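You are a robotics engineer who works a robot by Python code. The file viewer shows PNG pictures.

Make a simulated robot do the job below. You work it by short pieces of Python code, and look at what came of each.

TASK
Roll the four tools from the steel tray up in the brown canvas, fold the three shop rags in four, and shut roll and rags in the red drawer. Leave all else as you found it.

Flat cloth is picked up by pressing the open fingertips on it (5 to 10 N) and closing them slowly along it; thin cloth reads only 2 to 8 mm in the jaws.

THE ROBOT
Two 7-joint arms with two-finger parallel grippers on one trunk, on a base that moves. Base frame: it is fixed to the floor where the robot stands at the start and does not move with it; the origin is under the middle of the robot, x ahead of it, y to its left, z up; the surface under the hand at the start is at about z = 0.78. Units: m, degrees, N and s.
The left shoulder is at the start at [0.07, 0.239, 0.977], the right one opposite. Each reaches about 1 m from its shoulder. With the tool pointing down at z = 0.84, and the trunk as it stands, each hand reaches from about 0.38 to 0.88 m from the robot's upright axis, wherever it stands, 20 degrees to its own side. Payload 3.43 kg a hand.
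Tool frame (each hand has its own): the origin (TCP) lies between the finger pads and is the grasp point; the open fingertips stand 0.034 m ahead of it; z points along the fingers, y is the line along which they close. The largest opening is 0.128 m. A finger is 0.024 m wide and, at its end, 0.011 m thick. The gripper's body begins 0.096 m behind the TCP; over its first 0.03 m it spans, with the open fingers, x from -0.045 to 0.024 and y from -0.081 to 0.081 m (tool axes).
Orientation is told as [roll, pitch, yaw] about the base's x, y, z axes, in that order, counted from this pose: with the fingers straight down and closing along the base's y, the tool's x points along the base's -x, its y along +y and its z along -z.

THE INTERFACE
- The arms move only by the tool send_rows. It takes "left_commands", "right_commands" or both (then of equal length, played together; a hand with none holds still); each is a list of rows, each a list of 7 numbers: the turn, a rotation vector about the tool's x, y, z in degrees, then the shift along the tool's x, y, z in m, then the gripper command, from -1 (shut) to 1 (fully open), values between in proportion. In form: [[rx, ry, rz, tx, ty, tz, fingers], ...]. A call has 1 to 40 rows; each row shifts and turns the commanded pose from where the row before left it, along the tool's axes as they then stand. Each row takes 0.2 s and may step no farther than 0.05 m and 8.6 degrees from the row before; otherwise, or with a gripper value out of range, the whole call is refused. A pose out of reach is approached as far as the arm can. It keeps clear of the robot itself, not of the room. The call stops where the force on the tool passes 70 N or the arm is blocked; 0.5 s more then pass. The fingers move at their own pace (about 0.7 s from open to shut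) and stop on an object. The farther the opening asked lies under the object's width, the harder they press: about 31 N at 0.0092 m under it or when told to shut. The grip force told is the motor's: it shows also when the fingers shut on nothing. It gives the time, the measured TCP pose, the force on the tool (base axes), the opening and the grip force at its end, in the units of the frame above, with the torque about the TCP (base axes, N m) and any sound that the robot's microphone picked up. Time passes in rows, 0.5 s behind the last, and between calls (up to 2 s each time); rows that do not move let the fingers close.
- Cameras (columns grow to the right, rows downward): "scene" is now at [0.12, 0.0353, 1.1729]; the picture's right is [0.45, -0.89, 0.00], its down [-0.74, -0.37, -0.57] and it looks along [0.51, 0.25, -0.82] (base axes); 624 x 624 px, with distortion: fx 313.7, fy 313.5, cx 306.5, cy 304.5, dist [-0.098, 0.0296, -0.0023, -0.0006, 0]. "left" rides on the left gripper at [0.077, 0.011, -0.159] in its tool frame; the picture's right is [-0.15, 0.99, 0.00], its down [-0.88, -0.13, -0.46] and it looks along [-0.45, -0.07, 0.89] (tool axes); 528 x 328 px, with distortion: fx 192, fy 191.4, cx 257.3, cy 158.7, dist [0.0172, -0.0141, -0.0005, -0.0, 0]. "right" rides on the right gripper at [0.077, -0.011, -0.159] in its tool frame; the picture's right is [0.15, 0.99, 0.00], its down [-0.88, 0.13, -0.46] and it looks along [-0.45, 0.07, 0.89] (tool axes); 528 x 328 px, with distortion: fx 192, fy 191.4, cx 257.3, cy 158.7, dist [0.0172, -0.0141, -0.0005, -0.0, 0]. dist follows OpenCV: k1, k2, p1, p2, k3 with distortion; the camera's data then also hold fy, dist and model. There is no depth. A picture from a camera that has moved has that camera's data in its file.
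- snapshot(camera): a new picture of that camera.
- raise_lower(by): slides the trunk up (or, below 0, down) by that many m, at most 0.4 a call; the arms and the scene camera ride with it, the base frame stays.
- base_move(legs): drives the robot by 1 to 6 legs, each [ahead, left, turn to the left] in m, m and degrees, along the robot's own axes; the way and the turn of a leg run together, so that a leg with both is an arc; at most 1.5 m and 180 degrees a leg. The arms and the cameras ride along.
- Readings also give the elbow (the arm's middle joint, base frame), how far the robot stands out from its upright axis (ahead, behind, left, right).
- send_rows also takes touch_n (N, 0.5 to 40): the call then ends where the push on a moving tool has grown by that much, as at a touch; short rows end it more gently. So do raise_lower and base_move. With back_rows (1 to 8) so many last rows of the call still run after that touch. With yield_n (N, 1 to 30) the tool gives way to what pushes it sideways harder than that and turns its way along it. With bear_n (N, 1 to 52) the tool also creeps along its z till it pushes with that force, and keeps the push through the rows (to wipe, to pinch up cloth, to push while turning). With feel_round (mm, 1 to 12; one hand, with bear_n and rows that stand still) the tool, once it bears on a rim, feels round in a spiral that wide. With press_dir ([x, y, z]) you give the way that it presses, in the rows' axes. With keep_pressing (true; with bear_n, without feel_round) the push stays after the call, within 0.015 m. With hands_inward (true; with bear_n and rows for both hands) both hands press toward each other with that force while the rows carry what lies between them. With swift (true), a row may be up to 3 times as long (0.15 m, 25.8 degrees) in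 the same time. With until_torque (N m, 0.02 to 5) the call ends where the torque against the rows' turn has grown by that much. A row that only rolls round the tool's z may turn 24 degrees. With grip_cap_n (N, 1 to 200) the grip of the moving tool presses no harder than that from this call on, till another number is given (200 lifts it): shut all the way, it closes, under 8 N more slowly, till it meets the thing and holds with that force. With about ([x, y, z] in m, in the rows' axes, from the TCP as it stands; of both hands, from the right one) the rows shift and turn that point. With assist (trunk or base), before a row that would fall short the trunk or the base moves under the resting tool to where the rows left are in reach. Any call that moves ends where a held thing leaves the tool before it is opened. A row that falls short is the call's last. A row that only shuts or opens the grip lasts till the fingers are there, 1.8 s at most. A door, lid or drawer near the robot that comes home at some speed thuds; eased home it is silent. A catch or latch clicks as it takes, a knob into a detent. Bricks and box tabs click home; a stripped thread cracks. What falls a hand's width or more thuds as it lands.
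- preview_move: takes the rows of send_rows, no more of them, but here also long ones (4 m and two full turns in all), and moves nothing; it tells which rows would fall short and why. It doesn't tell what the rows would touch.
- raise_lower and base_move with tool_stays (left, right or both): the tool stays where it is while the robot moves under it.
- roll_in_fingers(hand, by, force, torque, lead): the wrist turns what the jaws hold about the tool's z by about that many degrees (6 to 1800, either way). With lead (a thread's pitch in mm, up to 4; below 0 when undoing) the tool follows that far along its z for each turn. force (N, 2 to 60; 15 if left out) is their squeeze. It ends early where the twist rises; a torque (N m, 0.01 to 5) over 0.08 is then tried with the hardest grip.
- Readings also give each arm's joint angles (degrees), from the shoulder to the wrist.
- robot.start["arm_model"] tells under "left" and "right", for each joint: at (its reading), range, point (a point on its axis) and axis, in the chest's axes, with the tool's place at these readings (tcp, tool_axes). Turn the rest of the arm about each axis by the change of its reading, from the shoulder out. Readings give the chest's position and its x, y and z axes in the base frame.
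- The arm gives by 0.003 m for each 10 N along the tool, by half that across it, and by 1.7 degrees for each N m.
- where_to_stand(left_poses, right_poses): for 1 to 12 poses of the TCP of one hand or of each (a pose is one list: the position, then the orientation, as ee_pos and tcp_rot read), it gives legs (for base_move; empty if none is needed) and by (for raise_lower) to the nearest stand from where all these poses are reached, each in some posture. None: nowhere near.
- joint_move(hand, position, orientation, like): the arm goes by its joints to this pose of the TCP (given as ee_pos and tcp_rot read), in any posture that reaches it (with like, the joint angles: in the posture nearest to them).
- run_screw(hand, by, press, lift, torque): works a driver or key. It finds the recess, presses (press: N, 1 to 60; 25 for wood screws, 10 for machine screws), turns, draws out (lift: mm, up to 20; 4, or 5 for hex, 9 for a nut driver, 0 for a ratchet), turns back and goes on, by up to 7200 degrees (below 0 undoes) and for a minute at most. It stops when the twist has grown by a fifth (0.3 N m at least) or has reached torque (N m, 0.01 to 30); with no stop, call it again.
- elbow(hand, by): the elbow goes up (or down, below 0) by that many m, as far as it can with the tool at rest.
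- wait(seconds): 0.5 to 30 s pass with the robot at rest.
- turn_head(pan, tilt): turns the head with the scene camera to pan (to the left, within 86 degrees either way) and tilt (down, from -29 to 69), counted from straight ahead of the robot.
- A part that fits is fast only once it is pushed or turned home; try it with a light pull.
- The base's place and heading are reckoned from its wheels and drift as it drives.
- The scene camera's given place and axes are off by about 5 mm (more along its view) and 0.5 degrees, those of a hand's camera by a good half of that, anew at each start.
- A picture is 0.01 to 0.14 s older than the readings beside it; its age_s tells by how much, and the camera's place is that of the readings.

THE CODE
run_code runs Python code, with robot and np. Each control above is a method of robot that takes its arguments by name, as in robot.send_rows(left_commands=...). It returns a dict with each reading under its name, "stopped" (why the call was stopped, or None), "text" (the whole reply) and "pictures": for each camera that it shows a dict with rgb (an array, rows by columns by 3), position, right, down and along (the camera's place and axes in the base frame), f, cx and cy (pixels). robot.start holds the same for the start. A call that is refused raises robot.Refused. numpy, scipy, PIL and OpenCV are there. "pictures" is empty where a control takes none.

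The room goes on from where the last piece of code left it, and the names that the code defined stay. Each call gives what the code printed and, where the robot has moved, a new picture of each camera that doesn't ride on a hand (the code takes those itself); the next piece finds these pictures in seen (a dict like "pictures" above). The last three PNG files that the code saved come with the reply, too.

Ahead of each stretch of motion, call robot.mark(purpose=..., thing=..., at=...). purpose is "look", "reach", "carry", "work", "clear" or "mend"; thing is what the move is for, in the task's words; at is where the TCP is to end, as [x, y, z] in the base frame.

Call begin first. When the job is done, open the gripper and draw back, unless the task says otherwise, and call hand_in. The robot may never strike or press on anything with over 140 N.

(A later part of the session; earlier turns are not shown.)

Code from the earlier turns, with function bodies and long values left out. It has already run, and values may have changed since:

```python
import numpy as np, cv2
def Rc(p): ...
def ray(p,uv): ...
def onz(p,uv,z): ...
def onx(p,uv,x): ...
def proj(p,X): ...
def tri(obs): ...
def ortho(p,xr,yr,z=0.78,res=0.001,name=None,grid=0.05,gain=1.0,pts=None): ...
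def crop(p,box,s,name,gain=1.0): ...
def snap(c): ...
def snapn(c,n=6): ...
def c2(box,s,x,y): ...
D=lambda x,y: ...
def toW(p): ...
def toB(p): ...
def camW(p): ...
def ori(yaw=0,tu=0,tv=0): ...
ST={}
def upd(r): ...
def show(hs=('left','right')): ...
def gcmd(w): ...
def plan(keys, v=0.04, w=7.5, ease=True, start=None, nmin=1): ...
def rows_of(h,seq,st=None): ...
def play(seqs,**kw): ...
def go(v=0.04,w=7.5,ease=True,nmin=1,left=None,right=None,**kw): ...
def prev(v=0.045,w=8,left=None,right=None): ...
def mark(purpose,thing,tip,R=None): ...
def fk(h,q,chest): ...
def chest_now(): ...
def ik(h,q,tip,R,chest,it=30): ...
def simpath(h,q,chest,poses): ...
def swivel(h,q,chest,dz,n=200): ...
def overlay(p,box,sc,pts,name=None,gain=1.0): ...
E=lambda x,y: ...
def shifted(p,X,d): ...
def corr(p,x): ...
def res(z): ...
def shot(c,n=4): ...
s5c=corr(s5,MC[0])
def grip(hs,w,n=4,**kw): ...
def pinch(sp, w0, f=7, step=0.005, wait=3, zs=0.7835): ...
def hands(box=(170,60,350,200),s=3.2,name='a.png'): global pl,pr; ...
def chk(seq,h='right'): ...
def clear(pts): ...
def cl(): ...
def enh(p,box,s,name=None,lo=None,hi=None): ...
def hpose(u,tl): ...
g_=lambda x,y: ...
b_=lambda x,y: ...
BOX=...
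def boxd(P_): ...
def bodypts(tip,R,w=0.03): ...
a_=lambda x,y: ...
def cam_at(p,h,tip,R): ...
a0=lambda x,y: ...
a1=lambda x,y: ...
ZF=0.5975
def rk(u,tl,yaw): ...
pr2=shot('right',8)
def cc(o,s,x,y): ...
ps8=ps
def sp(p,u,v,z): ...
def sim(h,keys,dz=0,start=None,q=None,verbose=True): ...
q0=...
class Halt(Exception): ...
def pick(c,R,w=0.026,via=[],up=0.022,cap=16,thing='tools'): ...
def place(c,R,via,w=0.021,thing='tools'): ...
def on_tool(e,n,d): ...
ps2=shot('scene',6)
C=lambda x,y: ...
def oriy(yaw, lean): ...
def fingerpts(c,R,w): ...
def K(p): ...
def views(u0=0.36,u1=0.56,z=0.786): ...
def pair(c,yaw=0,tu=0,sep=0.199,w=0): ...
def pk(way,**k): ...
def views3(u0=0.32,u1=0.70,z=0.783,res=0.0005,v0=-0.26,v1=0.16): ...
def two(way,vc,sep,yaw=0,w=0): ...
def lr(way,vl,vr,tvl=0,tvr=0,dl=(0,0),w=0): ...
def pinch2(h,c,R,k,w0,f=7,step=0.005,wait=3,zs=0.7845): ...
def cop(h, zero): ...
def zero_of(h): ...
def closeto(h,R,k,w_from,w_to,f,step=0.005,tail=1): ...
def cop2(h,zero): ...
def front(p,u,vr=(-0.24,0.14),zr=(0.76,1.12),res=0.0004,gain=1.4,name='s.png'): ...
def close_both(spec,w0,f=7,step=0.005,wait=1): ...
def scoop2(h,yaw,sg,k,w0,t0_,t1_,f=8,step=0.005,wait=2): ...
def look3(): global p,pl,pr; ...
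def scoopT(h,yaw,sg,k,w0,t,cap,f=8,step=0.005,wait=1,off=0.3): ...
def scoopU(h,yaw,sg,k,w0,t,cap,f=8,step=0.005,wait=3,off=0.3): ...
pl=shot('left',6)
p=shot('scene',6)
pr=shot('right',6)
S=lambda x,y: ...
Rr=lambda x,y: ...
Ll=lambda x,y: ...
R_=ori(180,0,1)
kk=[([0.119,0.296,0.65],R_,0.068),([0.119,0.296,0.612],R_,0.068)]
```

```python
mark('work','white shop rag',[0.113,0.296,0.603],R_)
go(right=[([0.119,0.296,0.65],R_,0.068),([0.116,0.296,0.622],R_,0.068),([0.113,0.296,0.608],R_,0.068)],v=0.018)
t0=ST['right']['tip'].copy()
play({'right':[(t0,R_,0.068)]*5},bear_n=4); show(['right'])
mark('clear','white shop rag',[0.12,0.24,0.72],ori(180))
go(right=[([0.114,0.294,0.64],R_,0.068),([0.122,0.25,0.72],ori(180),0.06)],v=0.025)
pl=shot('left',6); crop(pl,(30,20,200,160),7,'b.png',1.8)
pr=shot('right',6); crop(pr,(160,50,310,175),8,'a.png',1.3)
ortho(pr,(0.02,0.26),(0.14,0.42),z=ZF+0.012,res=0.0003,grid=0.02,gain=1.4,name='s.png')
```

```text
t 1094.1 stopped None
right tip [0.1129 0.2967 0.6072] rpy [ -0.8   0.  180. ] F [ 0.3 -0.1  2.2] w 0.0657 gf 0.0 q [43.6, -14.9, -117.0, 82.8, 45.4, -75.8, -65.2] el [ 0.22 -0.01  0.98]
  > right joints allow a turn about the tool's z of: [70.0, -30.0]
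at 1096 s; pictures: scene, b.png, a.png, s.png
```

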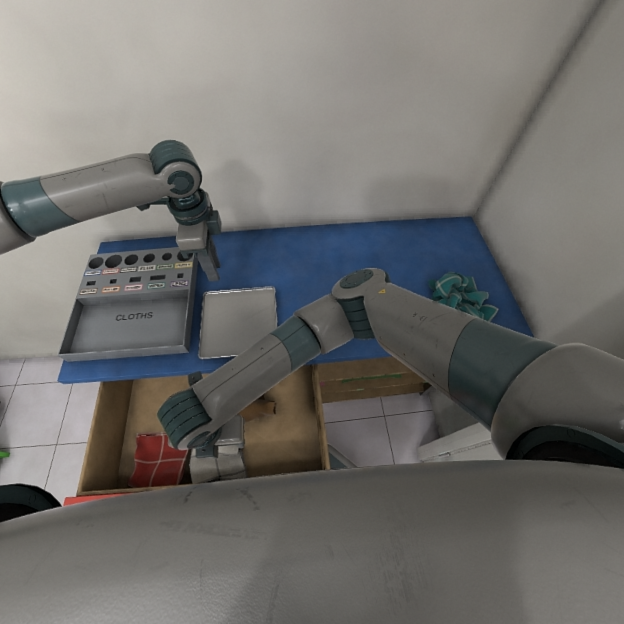

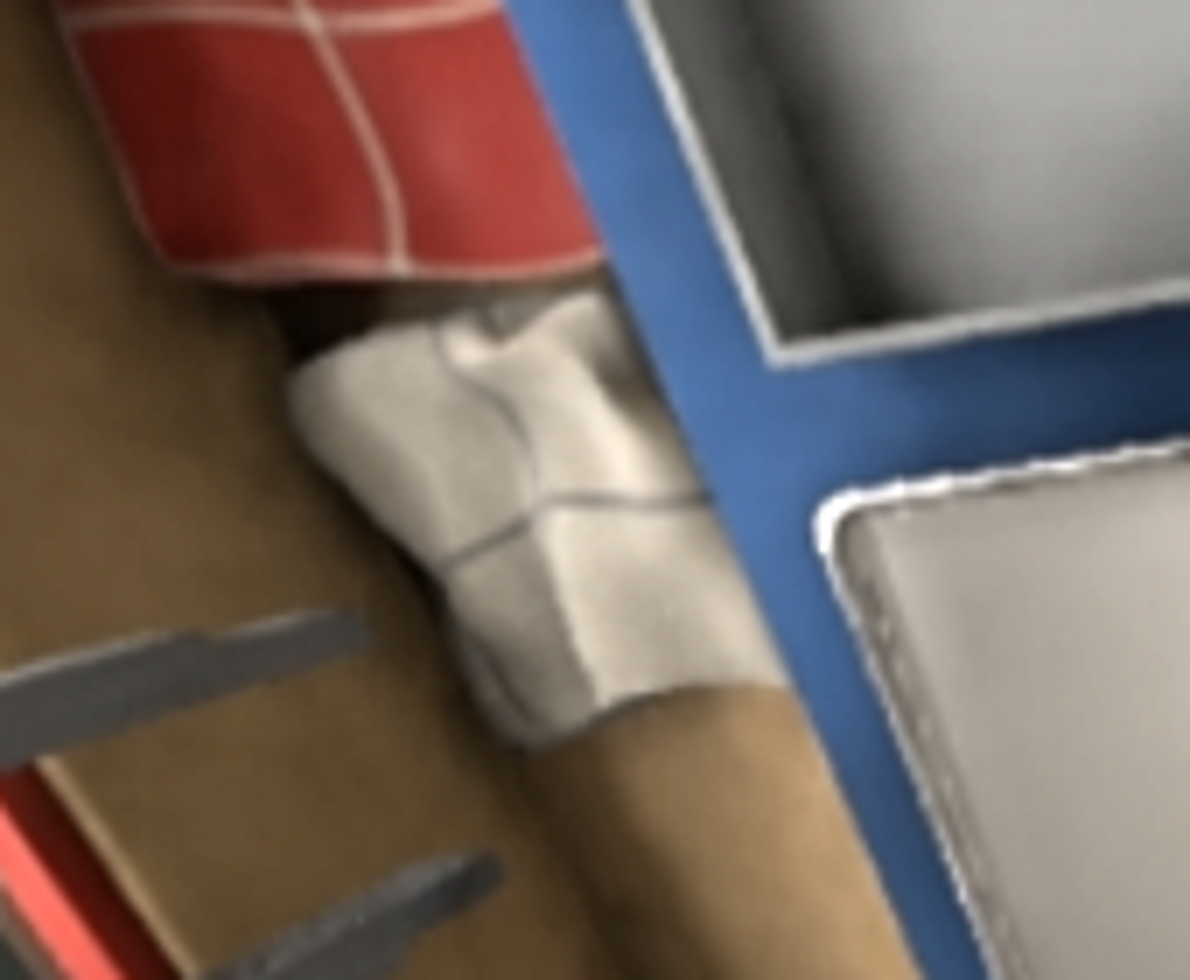

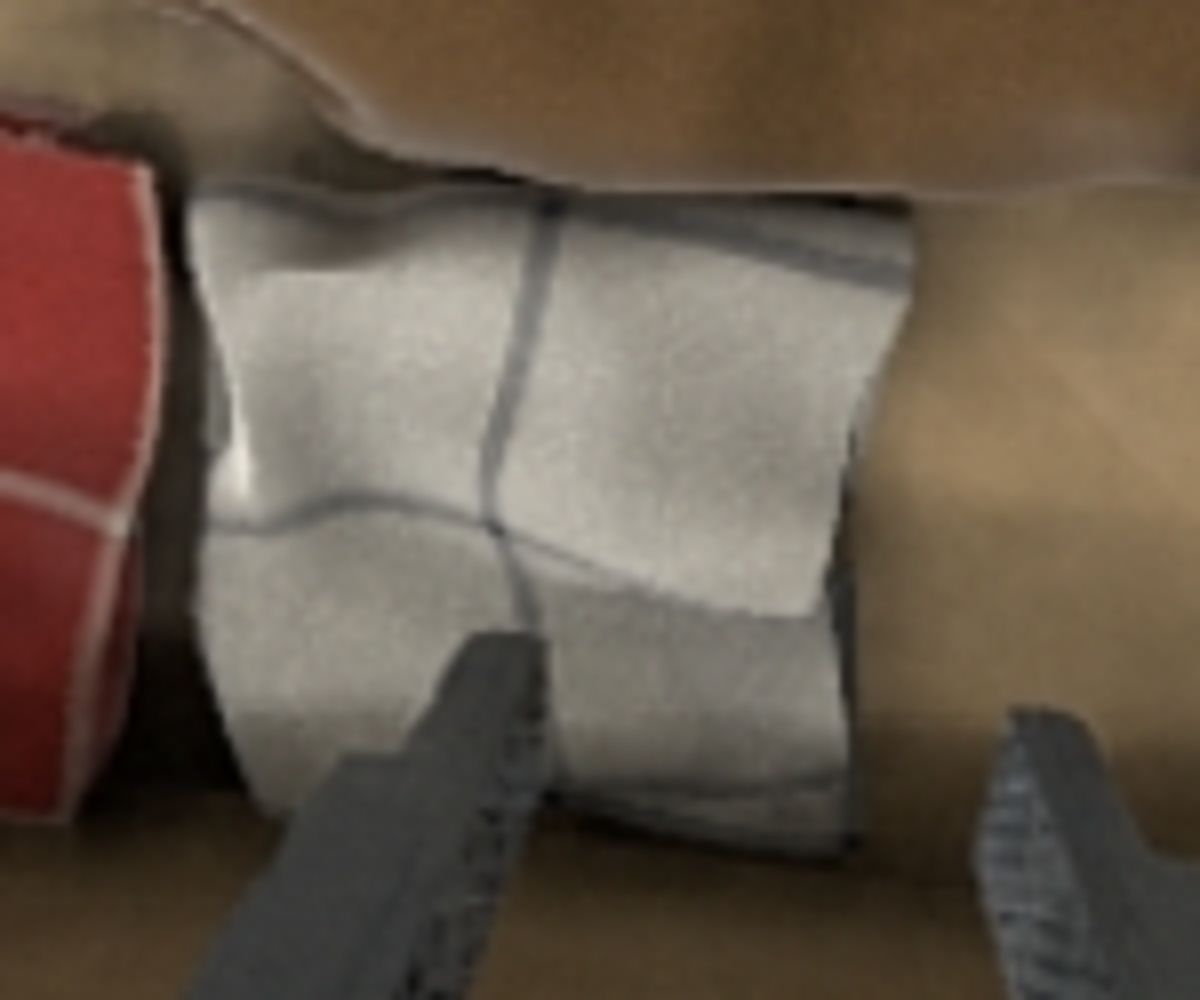

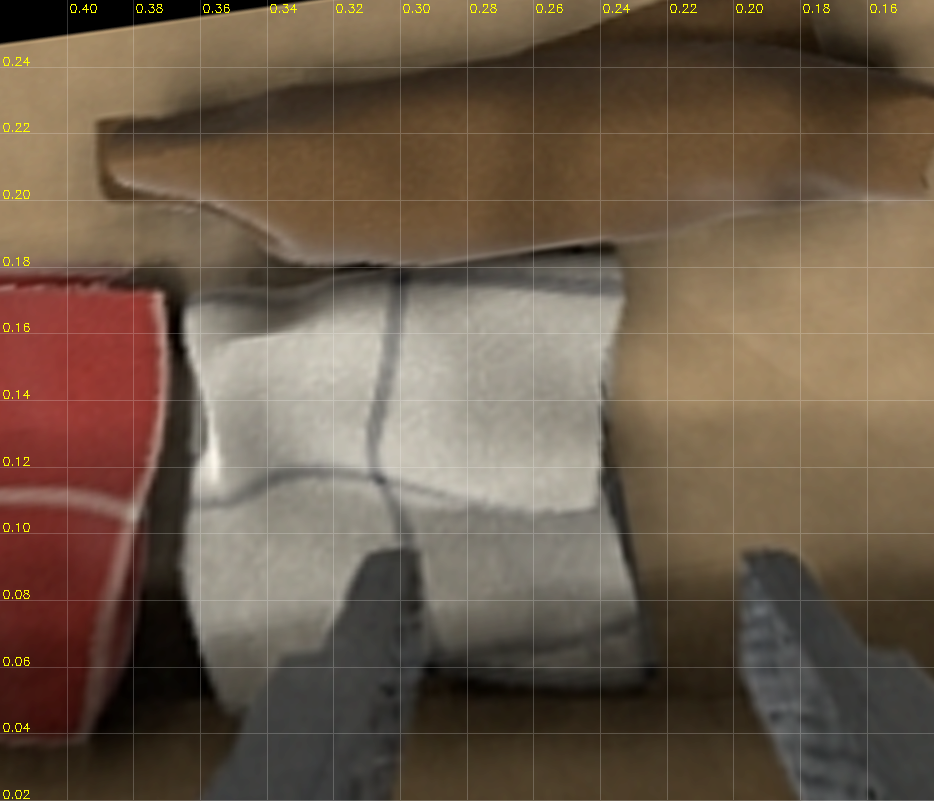

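```python
R_=ori(180,-17,0)
kk=[([0.10,0.262,0.66],ori(180,-12,0),0.026),([0.083,0.268,0.625],R_,0.026),([0.080,0.268,0.6105],R_,0.026)]
ke=[([0.066,0.268,0.605],R_,0.026)]
for k in kk+ke: print(boxd(bodypts(np.array(k[0]),k[1],0.026)))
q,o=sim('right',kk+ke,verbose=False); print(np.round(o,3).T); prev(right=kk+ke)
```

```text
[0.044, 0.05, 0.15, 0.204, 0.082]
[0.037, 0.032, 0.151, 0.195, 0.072]
[0.03, 0.029, 0.151, 0.195, 0.075]
[0.042, 0.015, 0.151, 0.195, 0.089]
[[0.214 0.214 0.214 0.214]
 [0.    0.    0.    0.   ]]
4 rows: every row is in reach
at 1096 s; pictures: scene
```

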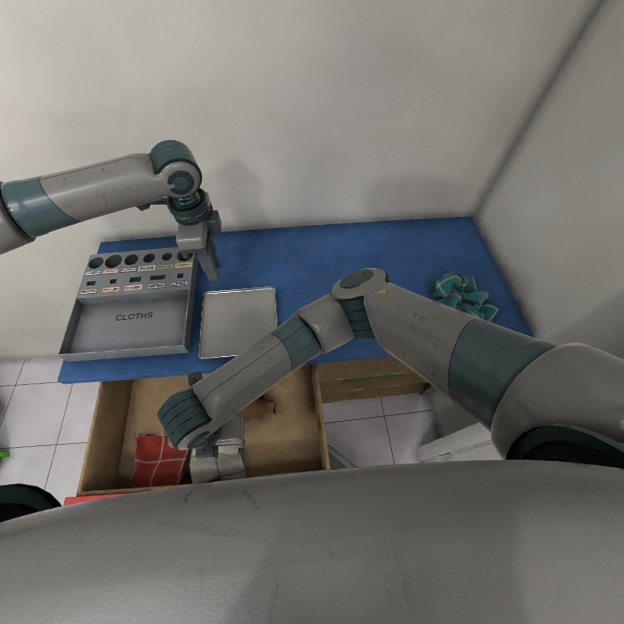

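```python
kk=[([0.10,0.262,0.66],ori(180,-12,0),0.026),([0.084,0.268,0.625],R_,0.026),([0.082,0.268,0.6085],R_,0.026)]
mark('work','white shop rag',[0.068,0.268,0.606],R_)
go(right=kk,v=0.018)
t0=ST['right']['tip'].copy()
s=plan({'right':[([0.068,0.268,t0[2]],R_,0.026)]},0.005,3); s['right']=[(t0,R_,0.026)]*3+s['right']
play(s,bear_n=3.5); show(['right'])
t0=ST['right']['tip'].copy()
mark('clear','white shop rag',[0.12,0.22,0.74],ori(180))
go(right=[(t0+[0.003,0,0.03],R_,0.026),([0.12,0.22,0.74],ori(180,-3),0.03)],v=0.028)
pl=shot('left',6); crop(pl,(30,20,200,160),7,'b.png',1.8)
pr=shot('right',6); crop(pr,(140,50,290,175),8,'a.png',1.3)
ortho(pr,(0.02,0.26),(0.14,0.42),z=ZF+0.012,res=0.0003,grid=0.02,gain=1.4,name='s.png')
```

```text
t 1099.9 stopped None
right tip [0.069  0.2684 0.6075] rpy [  0.  -16.9 180. ] F [ 0.7 -0.4  1. ] w 0.0258 gf 0.0 q [41.6, -9.7, -111.5, 82.7, 59.5, -72.9, -76.6] el [ 0.22 -0.05  0.96]
  > right joints allow a turn about the tool's z of: [130.0, -100.0]
at 1102 s; pictures: scene, b.png, a.png, s.png
```

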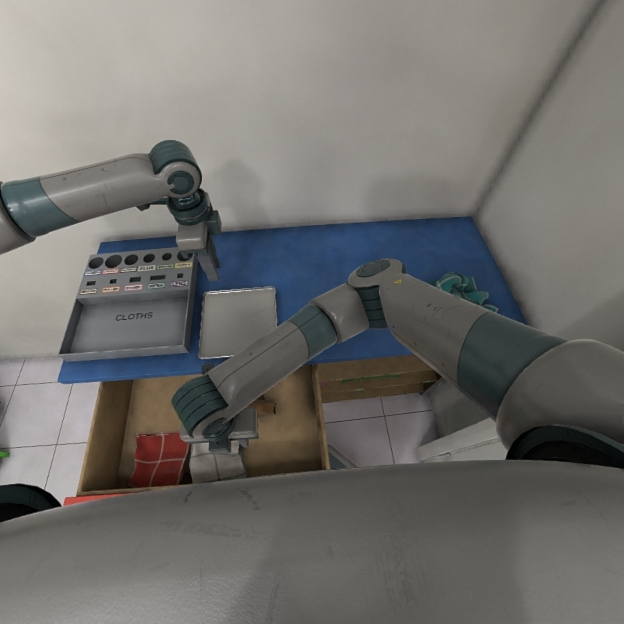

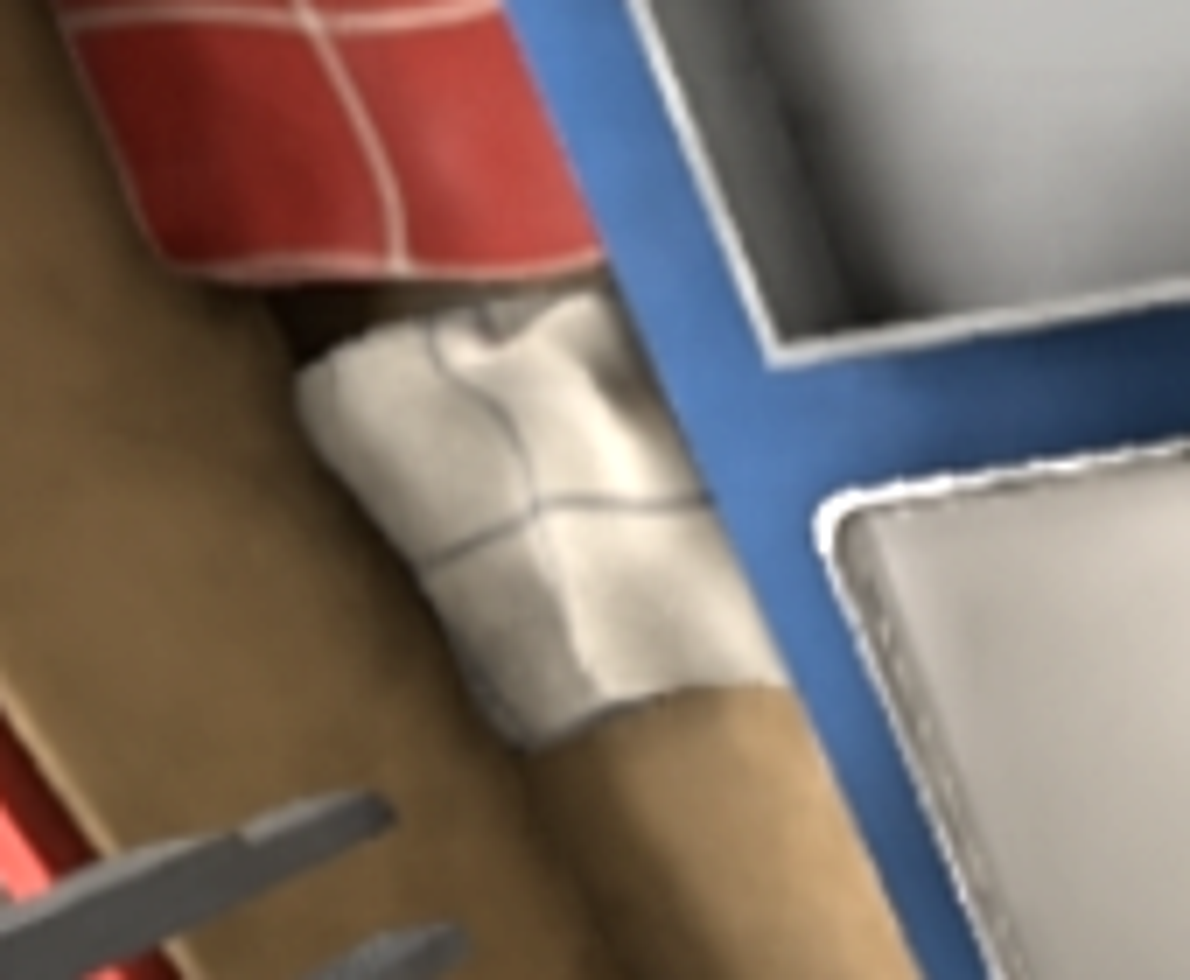

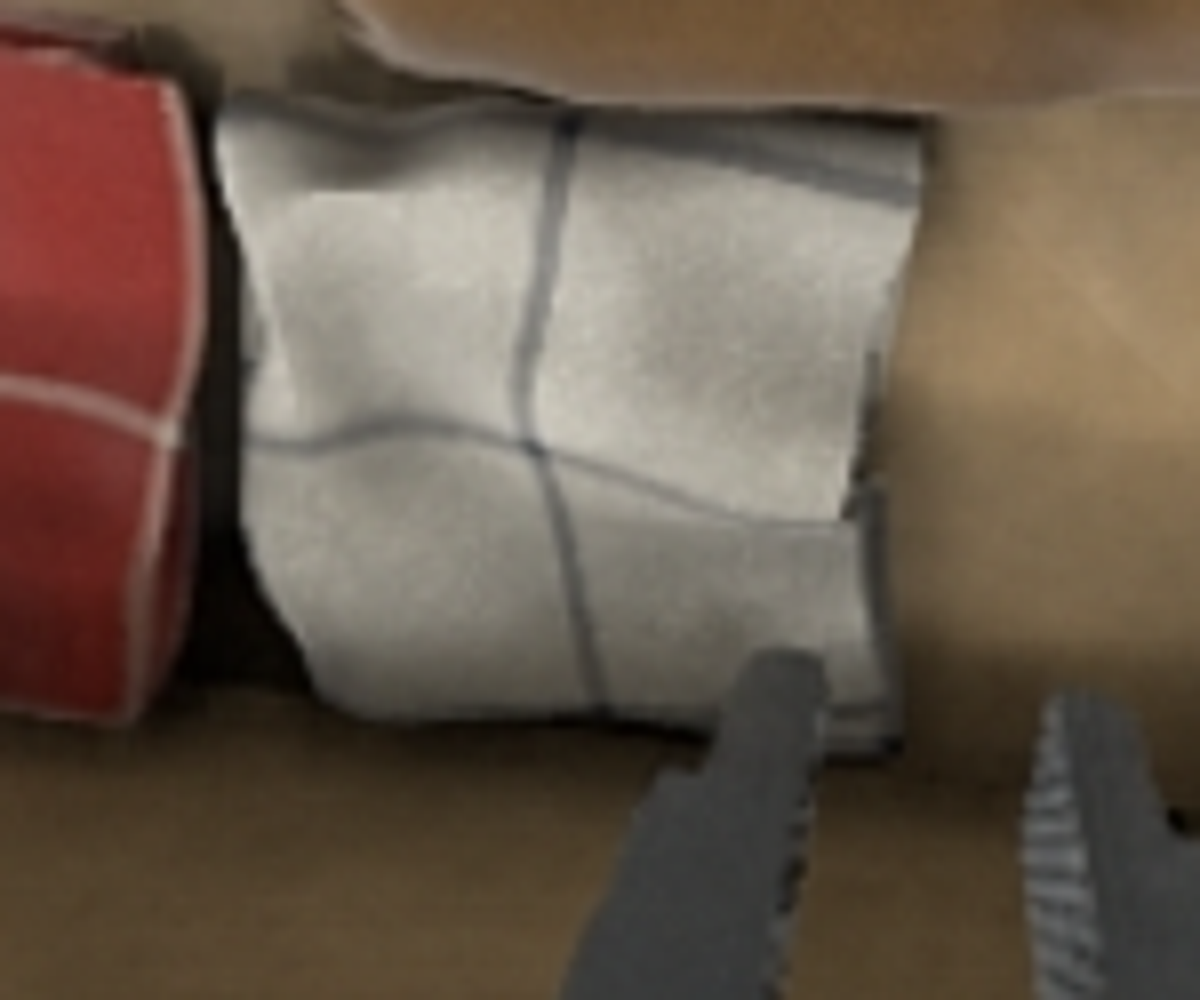

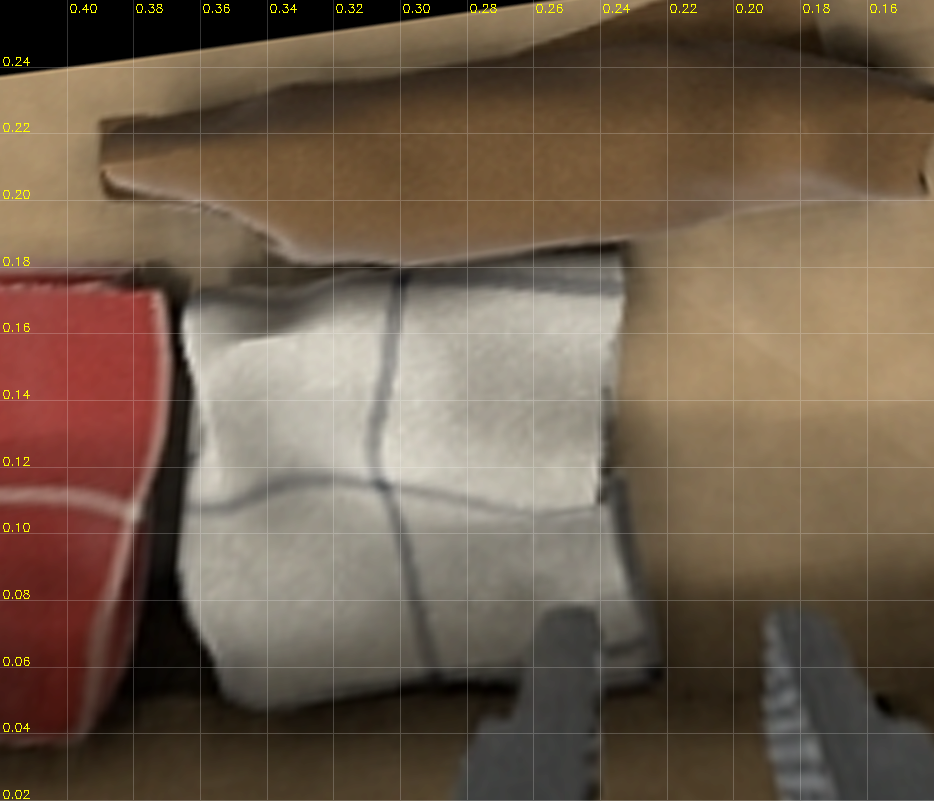

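```python
import inspect
p=shot('scene',3)
show(['left','right'])
from PIL import Image
Image.fromarray(p['rgb']).resize((1248,1248),Image.LANCZOS).save('a.png')
ortho(p,(0.25,0.65),(-0.55,0.12),z=0.785,res=0.0006,grid=0.05,gain=1.5,name='b.png')
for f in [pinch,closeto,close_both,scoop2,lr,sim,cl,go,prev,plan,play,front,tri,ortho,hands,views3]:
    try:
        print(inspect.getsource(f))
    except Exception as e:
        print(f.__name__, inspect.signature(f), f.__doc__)
```

```text
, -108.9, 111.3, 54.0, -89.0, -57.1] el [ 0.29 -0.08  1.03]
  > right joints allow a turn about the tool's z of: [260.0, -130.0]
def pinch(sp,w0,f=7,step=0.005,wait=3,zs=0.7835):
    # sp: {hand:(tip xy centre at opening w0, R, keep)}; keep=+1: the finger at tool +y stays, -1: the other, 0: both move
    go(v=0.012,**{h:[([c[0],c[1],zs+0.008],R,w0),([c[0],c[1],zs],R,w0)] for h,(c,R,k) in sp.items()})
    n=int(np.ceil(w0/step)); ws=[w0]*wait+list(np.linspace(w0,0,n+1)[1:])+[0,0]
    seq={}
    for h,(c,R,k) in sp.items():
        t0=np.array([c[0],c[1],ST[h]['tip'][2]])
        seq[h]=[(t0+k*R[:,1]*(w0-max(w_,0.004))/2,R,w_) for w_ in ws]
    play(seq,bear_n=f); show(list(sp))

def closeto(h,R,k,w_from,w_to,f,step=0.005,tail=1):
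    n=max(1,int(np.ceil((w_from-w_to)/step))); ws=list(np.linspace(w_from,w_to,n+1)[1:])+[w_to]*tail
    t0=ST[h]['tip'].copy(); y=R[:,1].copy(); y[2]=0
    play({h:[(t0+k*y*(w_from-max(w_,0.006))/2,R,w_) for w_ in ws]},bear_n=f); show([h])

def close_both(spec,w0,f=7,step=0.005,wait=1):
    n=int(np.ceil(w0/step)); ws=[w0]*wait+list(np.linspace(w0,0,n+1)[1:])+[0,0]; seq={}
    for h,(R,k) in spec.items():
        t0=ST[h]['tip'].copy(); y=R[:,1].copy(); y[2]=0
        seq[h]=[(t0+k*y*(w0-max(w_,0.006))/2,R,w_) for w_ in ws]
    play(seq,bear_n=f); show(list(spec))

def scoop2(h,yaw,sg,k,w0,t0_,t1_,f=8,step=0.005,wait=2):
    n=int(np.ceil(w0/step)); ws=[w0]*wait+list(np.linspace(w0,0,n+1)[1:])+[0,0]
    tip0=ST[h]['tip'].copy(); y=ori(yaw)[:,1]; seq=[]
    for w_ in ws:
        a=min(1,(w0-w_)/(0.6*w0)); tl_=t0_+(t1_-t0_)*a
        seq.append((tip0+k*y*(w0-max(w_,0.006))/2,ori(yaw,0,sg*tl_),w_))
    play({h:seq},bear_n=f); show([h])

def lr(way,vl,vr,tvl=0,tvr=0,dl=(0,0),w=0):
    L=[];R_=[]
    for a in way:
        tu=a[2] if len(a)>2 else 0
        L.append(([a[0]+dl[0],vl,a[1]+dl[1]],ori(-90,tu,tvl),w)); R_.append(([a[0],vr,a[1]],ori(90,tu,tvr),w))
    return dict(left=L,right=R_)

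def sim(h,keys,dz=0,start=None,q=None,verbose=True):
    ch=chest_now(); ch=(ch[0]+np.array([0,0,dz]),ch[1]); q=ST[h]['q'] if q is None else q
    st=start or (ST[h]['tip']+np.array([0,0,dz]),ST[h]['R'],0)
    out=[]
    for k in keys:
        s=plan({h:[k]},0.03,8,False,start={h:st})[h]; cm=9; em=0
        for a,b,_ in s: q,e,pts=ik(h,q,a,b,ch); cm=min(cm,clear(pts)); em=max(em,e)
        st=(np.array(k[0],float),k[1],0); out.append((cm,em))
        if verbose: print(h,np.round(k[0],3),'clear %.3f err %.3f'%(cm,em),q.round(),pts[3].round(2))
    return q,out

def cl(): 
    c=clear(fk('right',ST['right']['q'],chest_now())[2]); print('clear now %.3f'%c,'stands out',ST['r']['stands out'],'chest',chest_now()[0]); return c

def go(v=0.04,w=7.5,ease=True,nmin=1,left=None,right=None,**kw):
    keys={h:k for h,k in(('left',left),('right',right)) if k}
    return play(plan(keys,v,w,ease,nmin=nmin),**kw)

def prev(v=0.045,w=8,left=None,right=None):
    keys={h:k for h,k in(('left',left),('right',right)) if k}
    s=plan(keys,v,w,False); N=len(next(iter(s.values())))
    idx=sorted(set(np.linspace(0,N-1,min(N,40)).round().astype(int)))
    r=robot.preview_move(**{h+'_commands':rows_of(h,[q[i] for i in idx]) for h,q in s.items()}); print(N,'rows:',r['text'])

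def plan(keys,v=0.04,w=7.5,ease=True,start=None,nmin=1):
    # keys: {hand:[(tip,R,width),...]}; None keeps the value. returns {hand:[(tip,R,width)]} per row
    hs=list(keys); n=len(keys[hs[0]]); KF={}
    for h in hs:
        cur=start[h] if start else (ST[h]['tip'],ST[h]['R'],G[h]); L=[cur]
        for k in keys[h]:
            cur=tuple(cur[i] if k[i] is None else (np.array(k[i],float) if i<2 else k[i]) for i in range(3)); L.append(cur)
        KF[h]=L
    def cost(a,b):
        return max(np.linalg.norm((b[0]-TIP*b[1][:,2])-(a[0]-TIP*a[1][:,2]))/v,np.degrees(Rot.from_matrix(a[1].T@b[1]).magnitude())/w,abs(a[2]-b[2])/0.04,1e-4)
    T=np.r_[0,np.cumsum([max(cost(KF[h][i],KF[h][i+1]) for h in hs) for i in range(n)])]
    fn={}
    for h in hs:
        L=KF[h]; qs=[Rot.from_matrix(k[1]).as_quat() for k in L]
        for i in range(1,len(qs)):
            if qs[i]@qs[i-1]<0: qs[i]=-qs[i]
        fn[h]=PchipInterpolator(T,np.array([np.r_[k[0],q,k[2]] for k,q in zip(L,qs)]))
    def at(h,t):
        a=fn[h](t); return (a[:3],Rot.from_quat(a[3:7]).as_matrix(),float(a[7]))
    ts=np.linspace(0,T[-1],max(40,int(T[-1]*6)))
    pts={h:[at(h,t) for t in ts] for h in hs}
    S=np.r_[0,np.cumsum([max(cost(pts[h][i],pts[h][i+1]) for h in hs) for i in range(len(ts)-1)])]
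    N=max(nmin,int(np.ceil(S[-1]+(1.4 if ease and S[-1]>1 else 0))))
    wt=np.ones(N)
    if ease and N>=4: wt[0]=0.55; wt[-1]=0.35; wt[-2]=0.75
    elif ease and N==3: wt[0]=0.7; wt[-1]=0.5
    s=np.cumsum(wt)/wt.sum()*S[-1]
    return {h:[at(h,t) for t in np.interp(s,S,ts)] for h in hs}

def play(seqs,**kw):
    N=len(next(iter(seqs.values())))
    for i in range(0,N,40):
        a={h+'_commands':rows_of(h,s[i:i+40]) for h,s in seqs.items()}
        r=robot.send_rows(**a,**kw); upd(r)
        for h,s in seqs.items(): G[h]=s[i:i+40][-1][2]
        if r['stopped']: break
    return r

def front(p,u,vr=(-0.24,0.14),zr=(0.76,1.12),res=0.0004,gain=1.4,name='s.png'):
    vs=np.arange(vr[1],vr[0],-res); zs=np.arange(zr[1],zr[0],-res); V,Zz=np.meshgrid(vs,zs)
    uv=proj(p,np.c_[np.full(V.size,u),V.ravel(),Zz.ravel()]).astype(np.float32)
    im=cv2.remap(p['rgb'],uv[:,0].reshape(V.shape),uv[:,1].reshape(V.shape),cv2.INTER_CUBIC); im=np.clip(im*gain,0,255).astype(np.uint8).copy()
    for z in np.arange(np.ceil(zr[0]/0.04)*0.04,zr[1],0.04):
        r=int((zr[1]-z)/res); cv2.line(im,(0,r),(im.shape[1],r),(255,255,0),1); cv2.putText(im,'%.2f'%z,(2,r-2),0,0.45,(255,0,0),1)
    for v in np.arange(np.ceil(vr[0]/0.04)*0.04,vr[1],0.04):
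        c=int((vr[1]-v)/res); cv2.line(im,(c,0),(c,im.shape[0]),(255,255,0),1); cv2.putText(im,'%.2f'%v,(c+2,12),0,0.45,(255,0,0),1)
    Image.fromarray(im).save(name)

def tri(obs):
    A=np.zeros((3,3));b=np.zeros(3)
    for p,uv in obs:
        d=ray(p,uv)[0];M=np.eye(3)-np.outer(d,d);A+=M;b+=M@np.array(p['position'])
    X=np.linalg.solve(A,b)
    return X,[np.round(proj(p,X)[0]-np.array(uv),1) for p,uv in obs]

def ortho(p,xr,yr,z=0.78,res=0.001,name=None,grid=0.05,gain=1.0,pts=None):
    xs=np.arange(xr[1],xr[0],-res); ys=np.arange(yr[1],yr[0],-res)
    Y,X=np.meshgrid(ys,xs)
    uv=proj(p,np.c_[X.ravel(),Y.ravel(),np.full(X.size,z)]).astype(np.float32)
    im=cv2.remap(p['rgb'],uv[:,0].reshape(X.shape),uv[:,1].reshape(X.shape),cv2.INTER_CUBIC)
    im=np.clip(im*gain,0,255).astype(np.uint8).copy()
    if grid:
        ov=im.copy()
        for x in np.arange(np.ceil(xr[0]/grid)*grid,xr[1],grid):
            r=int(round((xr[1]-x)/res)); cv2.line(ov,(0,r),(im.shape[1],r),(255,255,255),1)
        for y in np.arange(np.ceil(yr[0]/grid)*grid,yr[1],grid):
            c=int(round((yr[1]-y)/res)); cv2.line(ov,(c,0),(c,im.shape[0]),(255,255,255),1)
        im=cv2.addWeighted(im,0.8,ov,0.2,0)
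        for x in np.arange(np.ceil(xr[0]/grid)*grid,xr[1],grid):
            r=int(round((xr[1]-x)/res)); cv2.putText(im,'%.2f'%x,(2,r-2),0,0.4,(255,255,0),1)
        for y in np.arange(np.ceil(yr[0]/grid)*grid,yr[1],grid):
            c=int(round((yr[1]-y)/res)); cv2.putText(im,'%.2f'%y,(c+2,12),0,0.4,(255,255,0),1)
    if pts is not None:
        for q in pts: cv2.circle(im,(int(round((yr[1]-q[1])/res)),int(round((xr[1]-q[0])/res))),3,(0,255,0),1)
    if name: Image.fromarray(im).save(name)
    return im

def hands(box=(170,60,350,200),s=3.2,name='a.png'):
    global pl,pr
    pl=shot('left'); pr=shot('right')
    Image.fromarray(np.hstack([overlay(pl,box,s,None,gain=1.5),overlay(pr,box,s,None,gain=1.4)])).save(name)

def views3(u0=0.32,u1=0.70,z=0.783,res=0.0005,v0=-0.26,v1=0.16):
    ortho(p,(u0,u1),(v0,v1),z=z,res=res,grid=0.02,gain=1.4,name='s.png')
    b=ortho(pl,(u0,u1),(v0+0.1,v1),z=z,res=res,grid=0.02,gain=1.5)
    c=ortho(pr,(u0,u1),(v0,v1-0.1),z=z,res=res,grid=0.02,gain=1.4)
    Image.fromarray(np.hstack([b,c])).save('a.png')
at 1102 s; pictures: a.png, b.png
```

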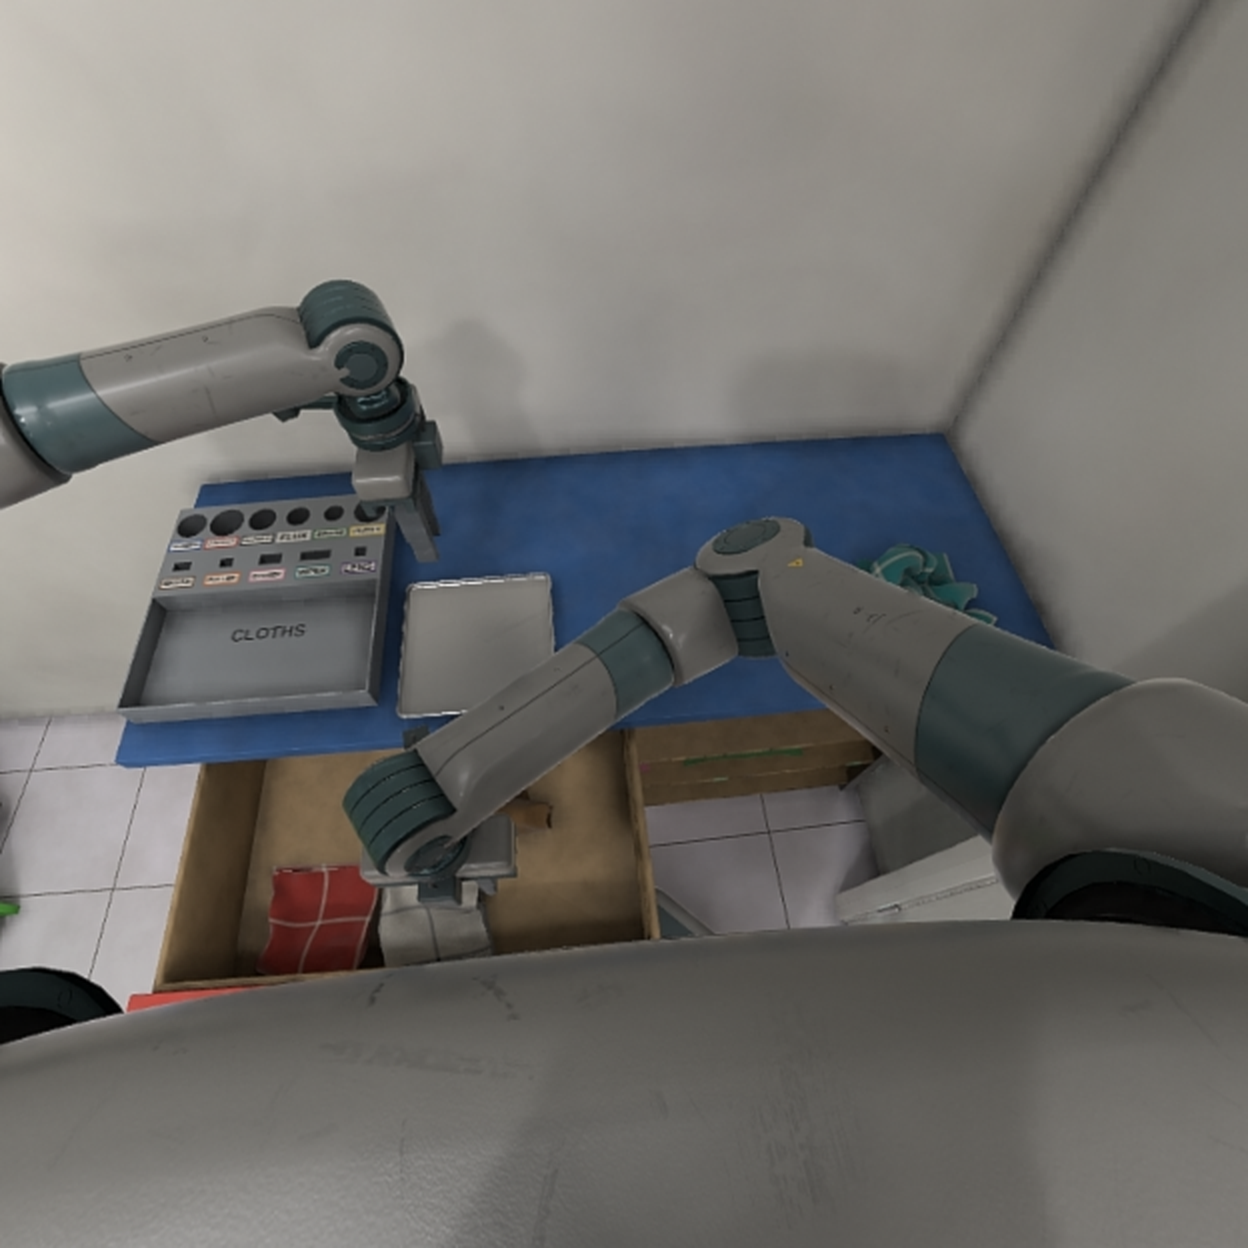

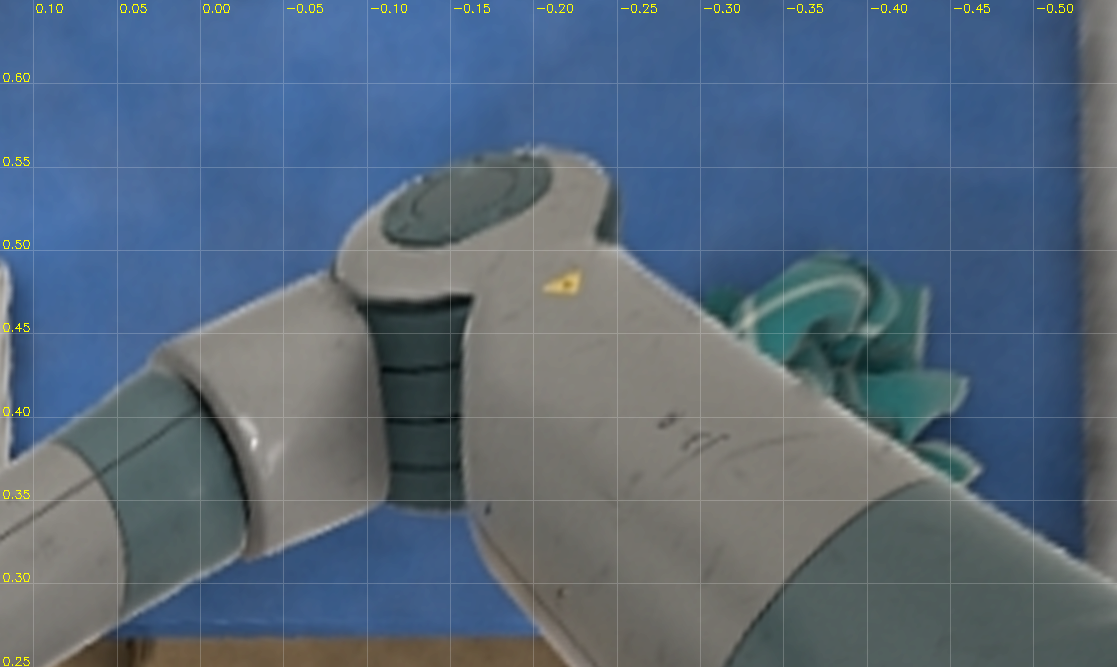

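```python
show(['left','right']); cl()
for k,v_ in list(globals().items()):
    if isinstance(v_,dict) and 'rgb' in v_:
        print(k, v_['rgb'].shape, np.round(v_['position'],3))
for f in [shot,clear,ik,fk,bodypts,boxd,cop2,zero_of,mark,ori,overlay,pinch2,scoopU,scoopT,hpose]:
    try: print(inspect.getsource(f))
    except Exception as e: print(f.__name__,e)
```

```text
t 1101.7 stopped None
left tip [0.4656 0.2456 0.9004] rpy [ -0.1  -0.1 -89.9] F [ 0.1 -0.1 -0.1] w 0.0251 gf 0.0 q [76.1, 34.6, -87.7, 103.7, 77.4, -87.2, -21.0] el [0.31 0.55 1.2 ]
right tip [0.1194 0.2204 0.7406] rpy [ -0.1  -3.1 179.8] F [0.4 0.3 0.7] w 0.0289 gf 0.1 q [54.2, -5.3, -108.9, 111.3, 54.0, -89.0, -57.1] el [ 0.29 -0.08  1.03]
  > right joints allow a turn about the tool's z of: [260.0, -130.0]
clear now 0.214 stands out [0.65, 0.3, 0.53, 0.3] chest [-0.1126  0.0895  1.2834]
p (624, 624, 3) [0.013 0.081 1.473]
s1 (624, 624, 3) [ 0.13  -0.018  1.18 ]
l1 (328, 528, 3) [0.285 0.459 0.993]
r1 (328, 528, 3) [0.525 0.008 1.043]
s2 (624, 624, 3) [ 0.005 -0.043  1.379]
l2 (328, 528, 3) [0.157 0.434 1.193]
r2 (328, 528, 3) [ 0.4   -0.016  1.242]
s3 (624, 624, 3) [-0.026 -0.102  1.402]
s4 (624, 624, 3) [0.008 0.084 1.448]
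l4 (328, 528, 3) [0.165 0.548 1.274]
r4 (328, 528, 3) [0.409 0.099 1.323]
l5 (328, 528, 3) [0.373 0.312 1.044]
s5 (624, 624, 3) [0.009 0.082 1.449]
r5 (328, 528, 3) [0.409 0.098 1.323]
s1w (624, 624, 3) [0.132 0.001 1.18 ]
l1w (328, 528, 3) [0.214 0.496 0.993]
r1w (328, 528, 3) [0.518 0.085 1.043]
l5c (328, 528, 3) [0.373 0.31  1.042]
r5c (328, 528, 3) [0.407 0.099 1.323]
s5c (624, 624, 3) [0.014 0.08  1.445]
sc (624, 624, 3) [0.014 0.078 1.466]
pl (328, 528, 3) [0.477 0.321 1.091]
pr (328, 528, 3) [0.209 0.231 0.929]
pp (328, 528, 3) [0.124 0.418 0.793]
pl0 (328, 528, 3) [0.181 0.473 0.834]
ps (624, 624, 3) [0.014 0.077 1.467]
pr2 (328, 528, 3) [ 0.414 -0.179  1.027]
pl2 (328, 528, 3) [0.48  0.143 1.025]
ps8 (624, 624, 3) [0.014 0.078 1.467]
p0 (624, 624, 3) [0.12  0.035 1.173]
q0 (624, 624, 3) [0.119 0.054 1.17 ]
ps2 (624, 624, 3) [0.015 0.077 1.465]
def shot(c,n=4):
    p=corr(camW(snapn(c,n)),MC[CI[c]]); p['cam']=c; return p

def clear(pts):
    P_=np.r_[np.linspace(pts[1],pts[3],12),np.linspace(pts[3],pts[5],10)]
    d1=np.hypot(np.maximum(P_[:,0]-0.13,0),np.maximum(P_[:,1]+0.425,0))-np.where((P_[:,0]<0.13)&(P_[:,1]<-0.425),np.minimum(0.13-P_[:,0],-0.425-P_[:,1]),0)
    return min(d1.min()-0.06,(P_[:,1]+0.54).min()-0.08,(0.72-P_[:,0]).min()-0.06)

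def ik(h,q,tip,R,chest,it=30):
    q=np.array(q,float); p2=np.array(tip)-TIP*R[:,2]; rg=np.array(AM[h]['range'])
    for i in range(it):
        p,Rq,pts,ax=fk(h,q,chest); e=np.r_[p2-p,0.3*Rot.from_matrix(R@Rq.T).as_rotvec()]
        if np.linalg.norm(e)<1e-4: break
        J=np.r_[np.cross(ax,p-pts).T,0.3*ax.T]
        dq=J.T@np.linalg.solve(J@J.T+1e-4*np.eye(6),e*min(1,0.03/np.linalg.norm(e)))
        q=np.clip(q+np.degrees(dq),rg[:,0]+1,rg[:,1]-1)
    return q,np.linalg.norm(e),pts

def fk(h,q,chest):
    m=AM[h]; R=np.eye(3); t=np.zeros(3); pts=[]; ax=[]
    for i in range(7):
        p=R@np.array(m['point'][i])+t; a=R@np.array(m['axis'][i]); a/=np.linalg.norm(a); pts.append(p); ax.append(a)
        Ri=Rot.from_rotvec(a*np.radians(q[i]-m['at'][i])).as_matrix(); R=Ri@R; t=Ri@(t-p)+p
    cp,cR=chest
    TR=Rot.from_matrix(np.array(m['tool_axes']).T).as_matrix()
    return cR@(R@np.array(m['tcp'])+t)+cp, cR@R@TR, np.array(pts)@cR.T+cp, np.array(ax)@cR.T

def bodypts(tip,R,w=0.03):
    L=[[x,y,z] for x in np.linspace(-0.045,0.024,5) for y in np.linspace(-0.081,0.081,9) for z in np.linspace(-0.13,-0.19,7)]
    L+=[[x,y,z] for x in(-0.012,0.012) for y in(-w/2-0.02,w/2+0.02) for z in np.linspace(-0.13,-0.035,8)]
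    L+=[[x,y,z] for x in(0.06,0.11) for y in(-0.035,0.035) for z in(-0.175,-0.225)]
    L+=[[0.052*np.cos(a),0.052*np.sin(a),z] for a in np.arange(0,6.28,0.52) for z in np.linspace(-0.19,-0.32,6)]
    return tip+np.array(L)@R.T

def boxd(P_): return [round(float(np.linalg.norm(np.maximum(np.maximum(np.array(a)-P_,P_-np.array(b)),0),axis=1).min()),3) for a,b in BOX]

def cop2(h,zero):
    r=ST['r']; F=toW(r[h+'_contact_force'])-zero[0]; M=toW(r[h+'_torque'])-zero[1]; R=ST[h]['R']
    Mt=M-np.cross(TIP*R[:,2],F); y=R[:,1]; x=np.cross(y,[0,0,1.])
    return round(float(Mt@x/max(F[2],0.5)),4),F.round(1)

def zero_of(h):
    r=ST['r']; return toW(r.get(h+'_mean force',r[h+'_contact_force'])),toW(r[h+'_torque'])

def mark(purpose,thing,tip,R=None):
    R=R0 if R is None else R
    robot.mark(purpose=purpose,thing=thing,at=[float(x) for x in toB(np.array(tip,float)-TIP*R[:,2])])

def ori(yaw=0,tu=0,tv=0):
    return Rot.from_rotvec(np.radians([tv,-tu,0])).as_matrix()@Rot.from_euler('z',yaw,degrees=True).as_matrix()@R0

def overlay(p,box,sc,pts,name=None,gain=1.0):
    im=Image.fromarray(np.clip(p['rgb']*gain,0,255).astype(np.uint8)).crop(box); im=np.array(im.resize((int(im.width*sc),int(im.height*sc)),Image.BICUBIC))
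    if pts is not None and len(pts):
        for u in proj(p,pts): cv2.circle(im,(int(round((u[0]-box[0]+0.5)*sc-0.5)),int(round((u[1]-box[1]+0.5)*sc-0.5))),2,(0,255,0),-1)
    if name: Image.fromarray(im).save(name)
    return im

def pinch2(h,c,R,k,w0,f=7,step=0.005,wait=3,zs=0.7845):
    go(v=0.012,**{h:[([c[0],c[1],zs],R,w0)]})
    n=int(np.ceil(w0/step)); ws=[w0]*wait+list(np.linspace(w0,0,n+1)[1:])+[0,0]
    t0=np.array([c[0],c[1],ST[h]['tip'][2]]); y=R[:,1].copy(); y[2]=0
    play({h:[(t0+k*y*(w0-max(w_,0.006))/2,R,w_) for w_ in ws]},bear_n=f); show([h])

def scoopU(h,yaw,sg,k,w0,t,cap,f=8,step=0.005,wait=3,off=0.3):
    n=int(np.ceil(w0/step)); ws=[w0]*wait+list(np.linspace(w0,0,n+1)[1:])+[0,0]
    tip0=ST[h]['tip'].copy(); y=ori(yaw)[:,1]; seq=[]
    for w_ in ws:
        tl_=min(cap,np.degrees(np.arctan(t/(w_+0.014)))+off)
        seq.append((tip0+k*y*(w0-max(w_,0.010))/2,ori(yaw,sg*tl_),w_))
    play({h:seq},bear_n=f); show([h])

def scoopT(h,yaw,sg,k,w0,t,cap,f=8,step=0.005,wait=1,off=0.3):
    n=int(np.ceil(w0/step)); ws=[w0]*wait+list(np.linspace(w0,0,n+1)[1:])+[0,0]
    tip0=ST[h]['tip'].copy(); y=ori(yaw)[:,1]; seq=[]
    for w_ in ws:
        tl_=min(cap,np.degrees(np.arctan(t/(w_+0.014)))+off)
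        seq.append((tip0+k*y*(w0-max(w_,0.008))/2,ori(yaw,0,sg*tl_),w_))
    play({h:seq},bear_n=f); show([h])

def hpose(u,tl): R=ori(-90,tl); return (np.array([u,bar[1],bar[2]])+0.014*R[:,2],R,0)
at 1102 s; pictures: none, as the robot has not moved
```

```python
ims=[]
for q_ in (q0,s5c,ps8,ps2):
    ims.append(ortho(q_,(0.30,0.54),(-0.50,-0.26),z=0.785,res=0.0004,grid=0.02,gain=1.6))
Image.fromarray(np.vstack([np.hstack(ims[:2]),np.hstack(ims[2:])])).save('a.png')
Image.fromarray(np.clip(pr2['rgb']*1.4,0,255).astype(np.uint8)).resize((1056,656),Image.BICUBIC).save('b.png')
print(BOX)
```

```text
[((0.278, -0.53, 0.752), (0.72, 0.64, 0.78)), ((0.012, 0.005, 0.6), (0.046, 0.565, 0.757)), ((0.03, 0.02, 0.6), (0.45, 0.036, 0.745)), ((0.03, 0.544, 0.6), (0.45, 0.56, 0.745)), ((0.322, 0.328, 0.78), (0.66, 0.63, 0.822))]
at 1102 s; pictures: a.png, b.png
```

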